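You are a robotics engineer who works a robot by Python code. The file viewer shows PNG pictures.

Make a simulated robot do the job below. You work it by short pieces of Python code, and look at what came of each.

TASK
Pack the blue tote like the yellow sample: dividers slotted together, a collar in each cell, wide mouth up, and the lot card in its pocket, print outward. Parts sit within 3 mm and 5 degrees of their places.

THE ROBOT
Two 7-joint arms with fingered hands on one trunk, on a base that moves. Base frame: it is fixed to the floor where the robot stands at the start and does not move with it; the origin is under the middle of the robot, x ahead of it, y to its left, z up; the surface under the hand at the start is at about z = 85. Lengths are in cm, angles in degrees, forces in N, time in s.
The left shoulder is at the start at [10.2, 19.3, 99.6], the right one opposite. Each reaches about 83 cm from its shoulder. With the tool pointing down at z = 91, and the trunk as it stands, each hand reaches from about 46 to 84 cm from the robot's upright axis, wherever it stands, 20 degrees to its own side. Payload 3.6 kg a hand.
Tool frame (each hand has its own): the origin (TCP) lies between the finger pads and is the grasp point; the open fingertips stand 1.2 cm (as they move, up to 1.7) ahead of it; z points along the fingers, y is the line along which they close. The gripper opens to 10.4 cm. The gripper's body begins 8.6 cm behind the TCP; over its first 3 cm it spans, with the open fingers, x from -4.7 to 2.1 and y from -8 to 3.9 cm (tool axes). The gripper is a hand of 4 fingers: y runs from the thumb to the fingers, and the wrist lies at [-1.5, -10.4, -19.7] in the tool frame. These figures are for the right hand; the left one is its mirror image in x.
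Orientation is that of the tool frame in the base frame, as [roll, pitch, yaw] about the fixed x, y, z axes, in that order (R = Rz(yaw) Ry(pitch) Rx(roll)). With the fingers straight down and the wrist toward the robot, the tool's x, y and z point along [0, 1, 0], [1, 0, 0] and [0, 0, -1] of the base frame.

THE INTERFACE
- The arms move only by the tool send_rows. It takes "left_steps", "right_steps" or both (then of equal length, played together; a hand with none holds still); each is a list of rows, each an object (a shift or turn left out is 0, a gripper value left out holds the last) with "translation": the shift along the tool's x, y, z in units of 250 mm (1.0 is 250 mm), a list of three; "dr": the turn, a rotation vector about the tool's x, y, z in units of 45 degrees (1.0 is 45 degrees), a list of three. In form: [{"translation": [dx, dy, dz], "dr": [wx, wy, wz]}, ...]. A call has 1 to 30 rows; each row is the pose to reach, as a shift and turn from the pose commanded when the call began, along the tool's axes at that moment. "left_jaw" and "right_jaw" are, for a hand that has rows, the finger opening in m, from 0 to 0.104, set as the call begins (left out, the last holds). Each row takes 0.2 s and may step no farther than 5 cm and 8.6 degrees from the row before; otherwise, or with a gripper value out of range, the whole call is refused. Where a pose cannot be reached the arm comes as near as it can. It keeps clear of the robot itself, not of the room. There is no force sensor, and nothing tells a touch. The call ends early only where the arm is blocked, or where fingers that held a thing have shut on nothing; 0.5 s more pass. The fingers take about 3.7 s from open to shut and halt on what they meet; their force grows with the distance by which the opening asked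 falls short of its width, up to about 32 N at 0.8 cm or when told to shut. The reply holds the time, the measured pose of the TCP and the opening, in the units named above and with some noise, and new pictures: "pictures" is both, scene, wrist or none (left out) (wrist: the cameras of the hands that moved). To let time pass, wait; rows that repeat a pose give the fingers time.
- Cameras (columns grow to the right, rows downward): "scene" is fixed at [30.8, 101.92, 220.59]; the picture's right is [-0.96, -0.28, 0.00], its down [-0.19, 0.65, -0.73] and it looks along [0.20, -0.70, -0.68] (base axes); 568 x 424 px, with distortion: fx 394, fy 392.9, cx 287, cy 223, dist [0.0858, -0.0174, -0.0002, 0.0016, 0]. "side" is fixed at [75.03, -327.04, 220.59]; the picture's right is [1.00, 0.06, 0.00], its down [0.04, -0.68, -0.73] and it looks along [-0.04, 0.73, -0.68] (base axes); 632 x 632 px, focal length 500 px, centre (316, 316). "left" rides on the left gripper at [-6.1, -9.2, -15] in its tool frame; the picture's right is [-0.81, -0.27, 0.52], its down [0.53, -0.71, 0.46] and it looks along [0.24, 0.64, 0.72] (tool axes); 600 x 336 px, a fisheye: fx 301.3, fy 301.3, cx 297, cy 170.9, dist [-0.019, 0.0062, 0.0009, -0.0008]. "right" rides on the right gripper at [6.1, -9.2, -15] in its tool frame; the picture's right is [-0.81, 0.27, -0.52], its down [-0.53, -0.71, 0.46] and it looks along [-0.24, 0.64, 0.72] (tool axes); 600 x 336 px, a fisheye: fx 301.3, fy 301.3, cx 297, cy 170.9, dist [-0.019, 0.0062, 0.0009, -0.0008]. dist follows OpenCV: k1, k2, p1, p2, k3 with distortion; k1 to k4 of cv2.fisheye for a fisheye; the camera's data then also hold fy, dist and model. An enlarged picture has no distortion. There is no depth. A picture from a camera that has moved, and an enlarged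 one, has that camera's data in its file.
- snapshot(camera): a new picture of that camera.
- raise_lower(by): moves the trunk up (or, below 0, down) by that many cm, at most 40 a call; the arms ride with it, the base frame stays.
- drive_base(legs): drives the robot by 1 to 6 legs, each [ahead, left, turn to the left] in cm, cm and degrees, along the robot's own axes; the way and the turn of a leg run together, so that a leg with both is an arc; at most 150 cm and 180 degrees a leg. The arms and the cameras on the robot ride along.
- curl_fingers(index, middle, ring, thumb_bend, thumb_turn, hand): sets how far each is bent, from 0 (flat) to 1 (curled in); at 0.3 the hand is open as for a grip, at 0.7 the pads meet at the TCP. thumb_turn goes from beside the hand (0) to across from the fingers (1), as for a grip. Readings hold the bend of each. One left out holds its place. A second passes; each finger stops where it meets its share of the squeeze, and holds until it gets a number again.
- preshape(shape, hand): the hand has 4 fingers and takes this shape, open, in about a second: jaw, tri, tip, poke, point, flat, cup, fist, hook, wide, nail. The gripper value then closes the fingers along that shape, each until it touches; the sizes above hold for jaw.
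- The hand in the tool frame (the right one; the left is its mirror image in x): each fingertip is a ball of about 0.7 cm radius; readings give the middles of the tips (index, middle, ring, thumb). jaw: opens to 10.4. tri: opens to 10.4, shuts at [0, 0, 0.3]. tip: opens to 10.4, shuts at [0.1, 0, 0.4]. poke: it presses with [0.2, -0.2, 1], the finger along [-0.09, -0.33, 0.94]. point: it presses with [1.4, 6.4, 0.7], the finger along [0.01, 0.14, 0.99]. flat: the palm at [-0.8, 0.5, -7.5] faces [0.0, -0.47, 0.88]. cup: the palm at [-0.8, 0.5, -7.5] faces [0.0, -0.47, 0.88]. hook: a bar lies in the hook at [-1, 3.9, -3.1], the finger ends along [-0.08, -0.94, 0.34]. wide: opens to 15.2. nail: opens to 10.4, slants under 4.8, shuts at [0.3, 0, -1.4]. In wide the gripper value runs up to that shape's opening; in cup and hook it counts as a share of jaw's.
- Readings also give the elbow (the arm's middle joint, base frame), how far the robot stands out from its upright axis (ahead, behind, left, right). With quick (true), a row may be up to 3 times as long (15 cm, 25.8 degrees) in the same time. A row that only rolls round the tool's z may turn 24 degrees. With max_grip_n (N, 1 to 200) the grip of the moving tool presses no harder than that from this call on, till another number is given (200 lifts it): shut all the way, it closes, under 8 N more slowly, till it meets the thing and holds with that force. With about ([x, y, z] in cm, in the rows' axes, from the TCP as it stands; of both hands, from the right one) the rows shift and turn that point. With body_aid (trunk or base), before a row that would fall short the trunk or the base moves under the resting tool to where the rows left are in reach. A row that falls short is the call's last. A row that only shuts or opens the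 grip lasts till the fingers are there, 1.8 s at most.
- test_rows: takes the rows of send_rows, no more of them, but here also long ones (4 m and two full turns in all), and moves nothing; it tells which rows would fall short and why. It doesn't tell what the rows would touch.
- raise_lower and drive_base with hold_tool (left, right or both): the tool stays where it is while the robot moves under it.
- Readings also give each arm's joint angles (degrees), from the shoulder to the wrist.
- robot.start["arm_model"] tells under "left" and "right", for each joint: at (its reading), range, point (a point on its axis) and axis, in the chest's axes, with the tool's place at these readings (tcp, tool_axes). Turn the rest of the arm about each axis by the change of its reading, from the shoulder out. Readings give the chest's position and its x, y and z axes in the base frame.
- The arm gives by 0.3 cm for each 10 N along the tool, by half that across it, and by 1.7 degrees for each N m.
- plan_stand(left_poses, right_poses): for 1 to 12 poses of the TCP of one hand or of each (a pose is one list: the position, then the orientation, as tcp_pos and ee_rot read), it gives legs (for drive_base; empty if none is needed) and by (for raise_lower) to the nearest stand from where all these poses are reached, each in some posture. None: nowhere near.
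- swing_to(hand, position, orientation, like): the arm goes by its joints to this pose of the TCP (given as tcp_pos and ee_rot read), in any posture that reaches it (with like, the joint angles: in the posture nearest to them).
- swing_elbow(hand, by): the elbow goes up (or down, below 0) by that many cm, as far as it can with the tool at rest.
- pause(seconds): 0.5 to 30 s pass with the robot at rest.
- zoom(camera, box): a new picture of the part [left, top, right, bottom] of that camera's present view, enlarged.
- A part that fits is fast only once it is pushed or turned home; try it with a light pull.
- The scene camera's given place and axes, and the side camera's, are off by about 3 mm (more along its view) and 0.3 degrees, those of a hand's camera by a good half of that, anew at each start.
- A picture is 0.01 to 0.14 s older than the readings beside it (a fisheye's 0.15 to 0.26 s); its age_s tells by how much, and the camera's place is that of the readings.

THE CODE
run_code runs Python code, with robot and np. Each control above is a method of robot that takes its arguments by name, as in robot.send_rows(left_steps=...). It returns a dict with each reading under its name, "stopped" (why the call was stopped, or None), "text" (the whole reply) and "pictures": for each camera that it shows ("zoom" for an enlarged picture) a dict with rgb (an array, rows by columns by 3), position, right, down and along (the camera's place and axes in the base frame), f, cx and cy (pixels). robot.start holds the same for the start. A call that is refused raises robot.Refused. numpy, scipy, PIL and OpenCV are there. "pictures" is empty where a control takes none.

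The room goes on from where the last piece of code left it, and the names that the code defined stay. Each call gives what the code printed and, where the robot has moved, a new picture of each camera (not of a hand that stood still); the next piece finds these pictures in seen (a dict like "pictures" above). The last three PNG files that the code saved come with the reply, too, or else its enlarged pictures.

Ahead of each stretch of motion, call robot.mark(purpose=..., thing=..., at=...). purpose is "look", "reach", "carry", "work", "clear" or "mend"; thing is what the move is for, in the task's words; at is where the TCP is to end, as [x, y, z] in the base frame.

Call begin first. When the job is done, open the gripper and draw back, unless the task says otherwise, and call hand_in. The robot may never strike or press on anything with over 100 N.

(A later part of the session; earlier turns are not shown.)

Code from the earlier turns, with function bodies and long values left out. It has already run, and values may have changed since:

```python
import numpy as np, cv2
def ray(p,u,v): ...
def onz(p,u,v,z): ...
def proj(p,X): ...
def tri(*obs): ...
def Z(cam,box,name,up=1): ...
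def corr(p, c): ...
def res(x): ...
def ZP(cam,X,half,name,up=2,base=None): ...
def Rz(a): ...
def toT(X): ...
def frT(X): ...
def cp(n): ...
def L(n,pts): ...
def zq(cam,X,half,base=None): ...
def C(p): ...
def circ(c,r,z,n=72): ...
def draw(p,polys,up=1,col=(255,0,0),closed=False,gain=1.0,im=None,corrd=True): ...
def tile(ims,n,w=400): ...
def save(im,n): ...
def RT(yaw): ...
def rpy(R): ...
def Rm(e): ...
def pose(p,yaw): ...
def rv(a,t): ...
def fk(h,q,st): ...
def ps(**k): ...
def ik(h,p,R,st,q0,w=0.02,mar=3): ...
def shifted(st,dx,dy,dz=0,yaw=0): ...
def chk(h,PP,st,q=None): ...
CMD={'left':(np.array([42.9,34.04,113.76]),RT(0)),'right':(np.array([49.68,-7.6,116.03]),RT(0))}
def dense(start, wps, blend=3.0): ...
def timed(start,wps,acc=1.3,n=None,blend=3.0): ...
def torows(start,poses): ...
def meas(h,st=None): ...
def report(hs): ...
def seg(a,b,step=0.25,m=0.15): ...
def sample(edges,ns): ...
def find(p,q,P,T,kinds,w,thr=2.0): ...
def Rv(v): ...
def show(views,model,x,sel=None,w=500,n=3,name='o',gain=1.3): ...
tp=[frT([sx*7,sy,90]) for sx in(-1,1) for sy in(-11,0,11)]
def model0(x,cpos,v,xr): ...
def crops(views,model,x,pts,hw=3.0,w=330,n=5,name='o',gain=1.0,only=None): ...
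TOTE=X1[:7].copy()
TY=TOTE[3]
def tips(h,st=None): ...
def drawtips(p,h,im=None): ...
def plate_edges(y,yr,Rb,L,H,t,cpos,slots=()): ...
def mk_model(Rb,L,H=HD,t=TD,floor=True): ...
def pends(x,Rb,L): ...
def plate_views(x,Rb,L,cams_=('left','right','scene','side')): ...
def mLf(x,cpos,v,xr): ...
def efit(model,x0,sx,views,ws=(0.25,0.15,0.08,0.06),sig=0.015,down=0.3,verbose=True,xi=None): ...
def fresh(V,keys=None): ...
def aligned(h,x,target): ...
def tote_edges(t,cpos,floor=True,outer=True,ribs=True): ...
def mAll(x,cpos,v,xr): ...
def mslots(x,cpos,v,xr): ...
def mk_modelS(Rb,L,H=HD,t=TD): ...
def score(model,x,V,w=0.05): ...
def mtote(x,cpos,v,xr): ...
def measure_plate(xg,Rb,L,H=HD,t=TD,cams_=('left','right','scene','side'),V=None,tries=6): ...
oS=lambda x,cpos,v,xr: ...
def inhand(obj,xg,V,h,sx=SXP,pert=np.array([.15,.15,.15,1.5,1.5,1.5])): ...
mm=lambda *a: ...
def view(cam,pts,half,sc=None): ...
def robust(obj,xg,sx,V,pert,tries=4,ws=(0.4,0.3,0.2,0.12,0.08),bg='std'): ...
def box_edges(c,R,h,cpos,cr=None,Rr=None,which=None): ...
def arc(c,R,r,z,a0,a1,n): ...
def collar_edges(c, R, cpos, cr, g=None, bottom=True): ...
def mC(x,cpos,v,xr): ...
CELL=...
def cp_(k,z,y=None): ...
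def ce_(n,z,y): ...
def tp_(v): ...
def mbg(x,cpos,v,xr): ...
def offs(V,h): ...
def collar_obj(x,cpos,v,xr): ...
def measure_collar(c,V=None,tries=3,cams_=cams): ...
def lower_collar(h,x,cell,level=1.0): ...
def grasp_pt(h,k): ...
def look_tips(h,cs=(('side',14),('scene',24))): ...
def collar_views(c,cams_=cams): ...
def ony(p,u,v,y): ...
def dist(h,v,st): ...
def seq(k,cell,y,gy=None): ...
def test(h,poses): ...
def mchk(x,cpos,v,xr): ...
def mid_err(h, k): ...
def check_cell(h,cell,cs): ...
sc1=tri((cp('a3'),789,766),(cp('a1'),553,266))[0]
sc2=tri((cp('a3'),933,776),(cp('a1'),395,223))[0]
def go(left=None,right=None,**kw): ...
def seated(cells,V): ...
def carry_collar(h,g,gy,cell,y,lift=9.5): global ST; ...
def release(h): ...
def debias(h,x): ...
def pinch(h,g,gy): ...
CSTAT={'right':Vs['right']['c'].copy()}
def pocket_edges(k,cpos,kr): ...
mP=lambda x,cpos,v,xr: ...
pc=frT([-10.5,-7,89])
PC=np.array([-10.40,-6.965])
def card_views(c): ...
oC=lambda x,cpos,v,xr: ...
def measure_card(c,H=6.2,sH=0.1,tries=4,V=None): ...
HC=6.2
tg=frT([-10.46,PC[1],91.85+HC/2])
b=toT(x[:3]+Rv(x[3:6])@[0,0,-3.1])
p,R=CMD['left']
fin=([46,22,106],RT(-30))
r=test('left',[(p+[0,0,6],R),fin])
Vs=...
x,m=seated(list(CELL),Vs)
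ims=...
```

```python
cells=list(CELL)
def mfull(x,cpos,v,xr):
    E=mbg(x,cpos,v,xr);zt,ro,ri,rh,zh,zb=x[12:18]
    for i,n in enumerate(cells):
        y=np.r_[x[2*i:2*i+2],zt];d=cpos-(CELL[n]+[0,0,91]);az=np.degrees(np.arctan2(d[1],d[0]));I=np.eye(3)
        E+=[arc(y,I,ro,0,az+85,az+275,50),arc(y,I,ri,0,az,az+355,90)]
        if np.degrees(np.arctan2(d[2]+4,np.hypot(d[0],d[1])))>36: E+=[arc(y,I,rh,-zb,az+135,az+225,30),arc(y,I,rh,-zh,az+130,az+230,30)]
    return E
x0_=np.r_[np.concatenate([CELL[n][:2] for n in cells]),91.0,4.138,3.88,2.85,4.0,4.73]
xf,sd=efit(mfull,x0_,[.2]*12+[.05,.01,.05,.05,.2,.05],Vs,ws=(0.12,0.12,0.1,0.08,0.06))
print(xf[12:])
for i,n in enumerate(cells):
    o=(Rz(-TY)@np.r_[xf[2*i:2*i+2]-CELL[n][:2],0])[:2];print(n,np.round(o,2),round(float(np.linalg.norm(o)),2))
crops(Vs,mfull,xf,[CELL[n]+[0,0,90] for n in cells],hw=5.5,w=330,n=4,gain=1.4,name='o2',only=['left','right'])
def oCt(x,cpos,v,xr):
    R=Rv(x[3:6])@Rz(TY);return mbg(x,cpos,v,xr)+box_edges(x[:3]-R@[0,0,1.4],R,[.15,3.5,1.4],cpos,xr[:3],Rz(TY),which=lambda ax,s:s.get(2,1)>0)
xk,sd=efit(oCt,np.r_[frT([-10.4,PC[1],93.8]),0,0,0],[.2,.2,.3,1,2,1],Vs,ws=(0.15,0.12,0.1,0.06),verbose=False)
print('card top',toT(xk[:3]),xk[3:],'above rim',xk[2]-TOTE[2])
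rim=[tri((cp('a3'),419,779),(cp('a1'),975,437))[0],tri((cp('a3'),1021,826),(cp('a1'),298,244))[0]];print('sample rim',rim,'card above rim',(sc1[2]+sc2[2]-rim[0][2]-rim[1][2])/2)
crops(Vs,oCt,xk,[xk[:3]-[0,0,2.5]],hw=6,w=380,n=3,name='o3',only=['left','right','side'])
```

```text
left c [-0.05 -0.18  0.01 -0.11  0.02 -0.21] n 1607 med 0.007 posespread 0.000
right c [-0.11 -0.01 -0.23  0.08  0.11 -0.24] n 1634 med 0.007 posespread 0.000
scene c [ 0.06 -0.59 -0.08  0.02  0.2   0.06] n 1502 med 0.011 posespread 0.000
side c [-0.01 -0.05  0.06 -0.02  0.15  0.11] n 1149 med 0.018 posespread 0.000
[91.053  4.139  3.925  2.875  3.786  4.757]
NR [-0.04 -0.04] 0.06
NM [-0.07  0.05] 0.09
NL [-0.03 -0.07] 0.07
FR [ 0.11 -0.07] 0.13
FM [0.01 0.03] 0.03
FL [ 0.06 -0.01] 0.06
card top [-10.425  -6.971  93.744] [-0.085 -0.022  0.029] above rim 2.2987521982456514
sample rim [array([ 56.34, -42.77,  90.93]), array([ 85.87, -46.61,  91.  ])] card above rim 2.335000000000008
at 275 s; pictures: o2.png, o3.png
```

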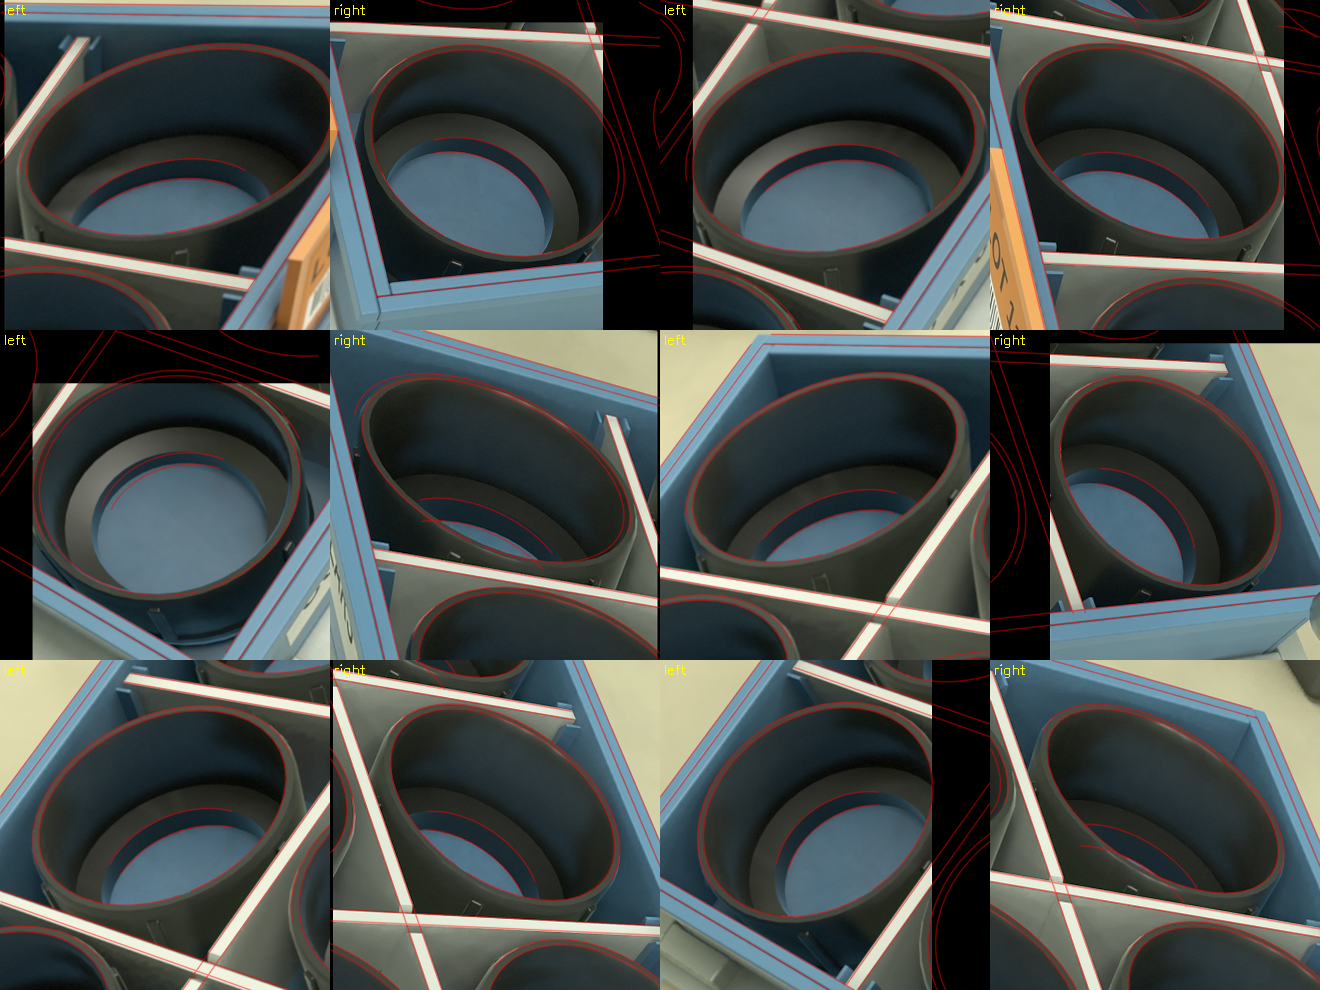

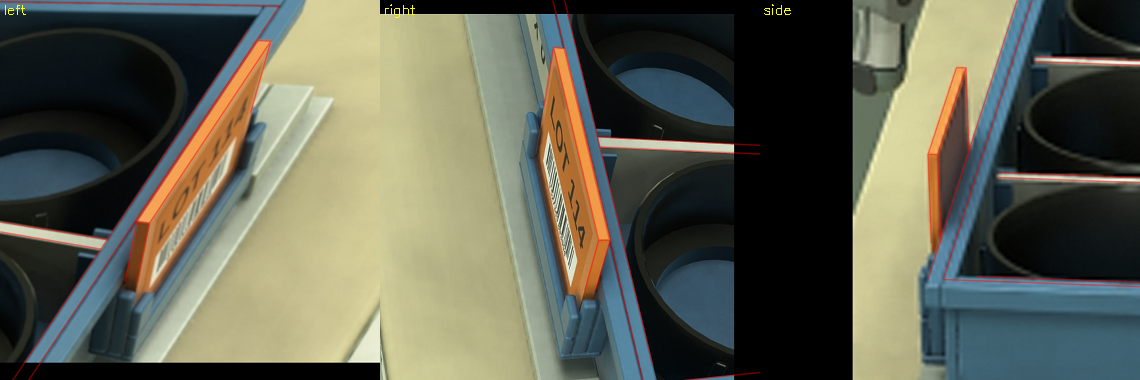

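```python
xi=xf.copy();xi[4:6]=CELL['NL'][:2]+[0.18,-0.05]
xf2,sd=efit(mfull,np.r_[x0_[:12],xf[12:]],[.2]*12+[.01]*6,Vs,ws=(0.1,0.08,0.06),xi=xi,verbose=False)
print(score(mfull,xf,Vs),score(mfull,xf2,Vs))
for i,n in enumerate(cells):
    o=(Rz(-TY)@np.r_[xf2[2*i:2*i+2]-CELL[n][:2],0])[:2];print(n,np.round(o,3),round(float(np.linalg.norm(o)),2))
# where the sample's own collars sit in their cells
Rs=np.degrees(np.arctan2(*(rim[1]-rim[0])[[1,0]]))+90
cs=(rim[0]+rim[1])/2+Rz(Rs)@[10.15,0,0]
def msamp(x,cpos,v,xr):
    E=tote_edges(np.r_[x[:4],TOTE[4:7]],cpos,floor=False);I=np.eye(3)
    for a in(-1,1):
        for b in(-1,0,1):
            y=x[:3]+Rz(x[3])@[a*x[4],b*x[5],x[6]];d=cpos-(cs+Rz(Rs)@[a*4.7,b*9.5,0]);az=np.degrees(np.arctan2(d[1],d[0]))
            E+=[arc(y,I,4.139,0,az+85,az+275,50),arc(y,I,3.925,0,az,az+355,90)]
            if v=='scene':E+=[arc(y,I,2.875,-4.757,az+145,az+215,30)]
    return E
VS={'scene':view('scene',[cs+Rz(Rs)@[0,b,0] for b in(-8,8)],26),'side':view('side',[cs],30)}
xs,sd=efit(msamp,np.r_[cs,Rs,4.74,9.48,-0.39],[.3,.3,.3,.5,.1,.1,.1],VS,ws=(0.15,0.12,0.1,0.07),verbose=False);print(xs)
crops(Vs,mfull,xf2,[CELL['NL']+[0,0,90]],hw=5.5,w=360,n=4,gain=1.4,name='o2')
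```

```text
5267 5473
NR [-0.041 -0.039] 0.06
NM [-0.07   0.051] 0.09
NL [ 0.187 -0.019] 0.19
FR [ 0.113 -0.07 ] 0.13
FM [0.011 0.032] 0.03
FL [ 0.061 -0.009] 0.06
[ 72.394 -34.773  90.936  82.914   4.745   9.474  -0.373]
at 275 s; pictures: o2.png
```

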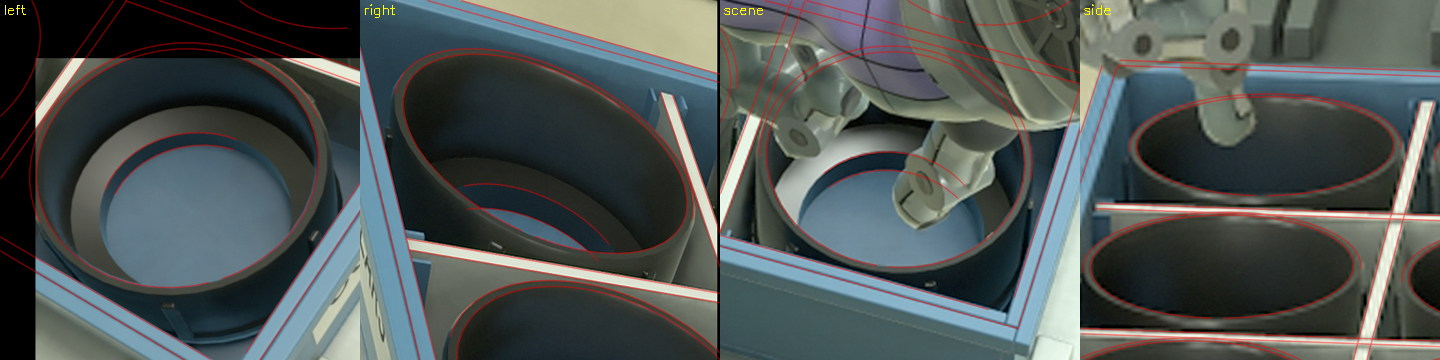

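```python
robot.mark(purpose='clear',thing='blue tote',at=[42,31,110])
go(left=[([42,31,110],RT(-30),3)],right=[([42,-29,108],CMD['right'][1],3)],left_jaw=0.104,right_jaw=0.104,n=13)
Z('scene',[255,245,355,335],'t',2);
```

```text
rows 13
left tcp [ 42.02  31.03 110.13] rot [-179.8, 0.3, 60.2] err [0.02 0.03 0.13] [-0.16  0.32  0.2 ] open 9.71
  tips [[-0.87, 5.82, 0.3], [0.73, 5.86, 0.43], [2.45, -0.74, -5.53], [-0.02, -5.96, 0.19]] bend [0.31, 0.3, 0.95, 0.34, 0.98]
  q [105.8, 90.7, -59.3, 112.3, 102.6, -72.1, -6.7] elbow [7.74, 45.42, 120.13]
right tcp [ 42.02 -28.9  107.94] rot [179.9, 0.1, 134.5] err [ 0.02  0.1  -0.06] [0. 0. 0.] open 9.81
  tips [[-0.05, 5.82, 0.22], [-0.85, -0.32, -4.63], [-2.52, -0.77, -5.67], [0.07, -5.96, 0.04]] bend [0.3, 0.93, 0.95, 0.34, 0.97]
  q [110.4, 79.6, -66.3, 122.6, 99.3, -68.5, -0.7] elbow [13.77, -54.49, 119.52]
t 277.7 chest [3.54, -4.96, 120.05] base [-1.06, -5.24, 0.1] stopped None
at 279 s; pictures: scene, right, left, side, t.png
```

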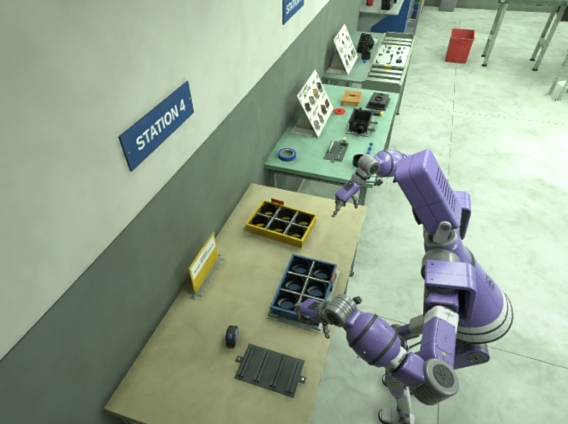

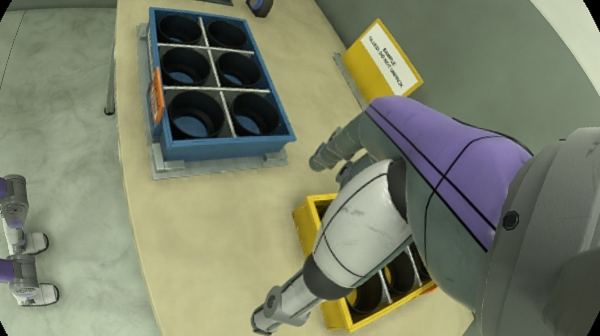

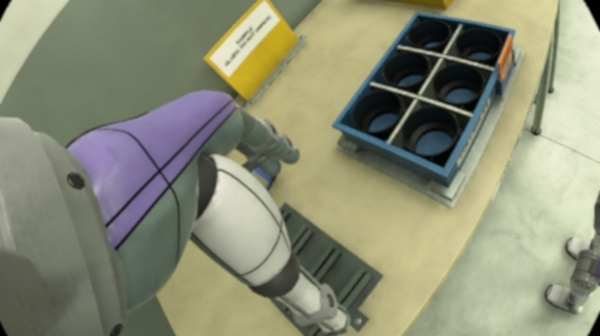

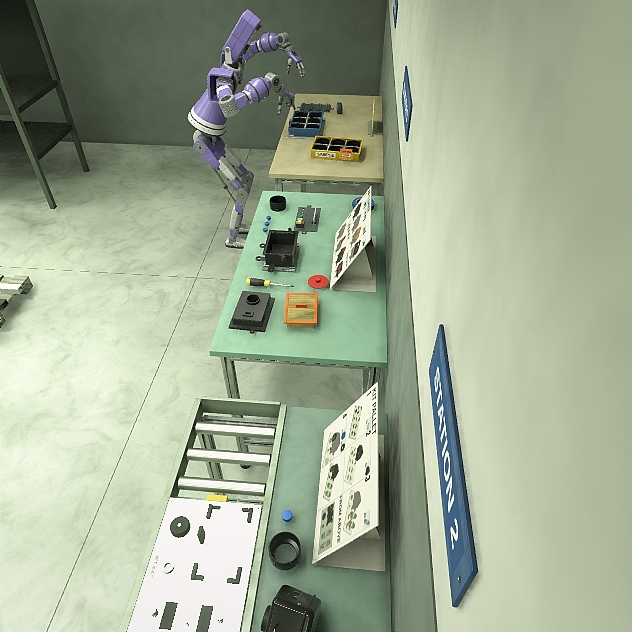

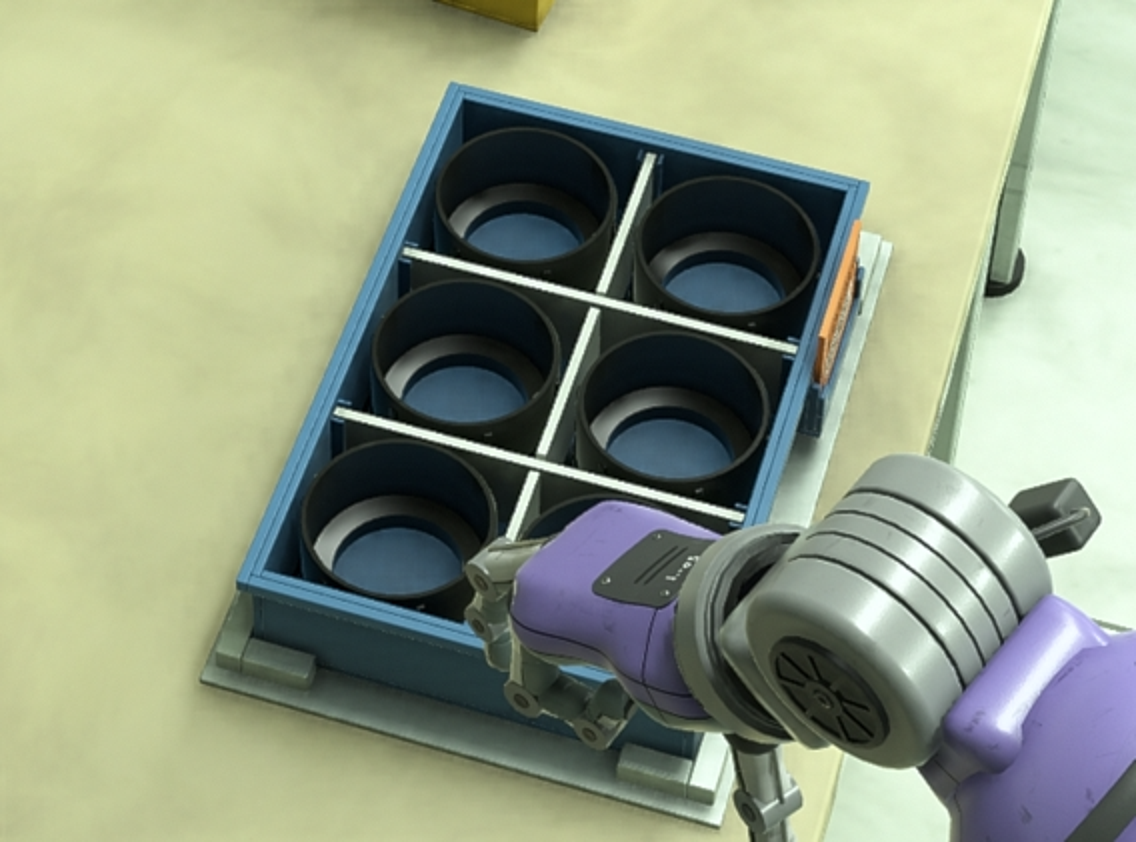

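Request:
hand_in()

```text
Handed in.
```

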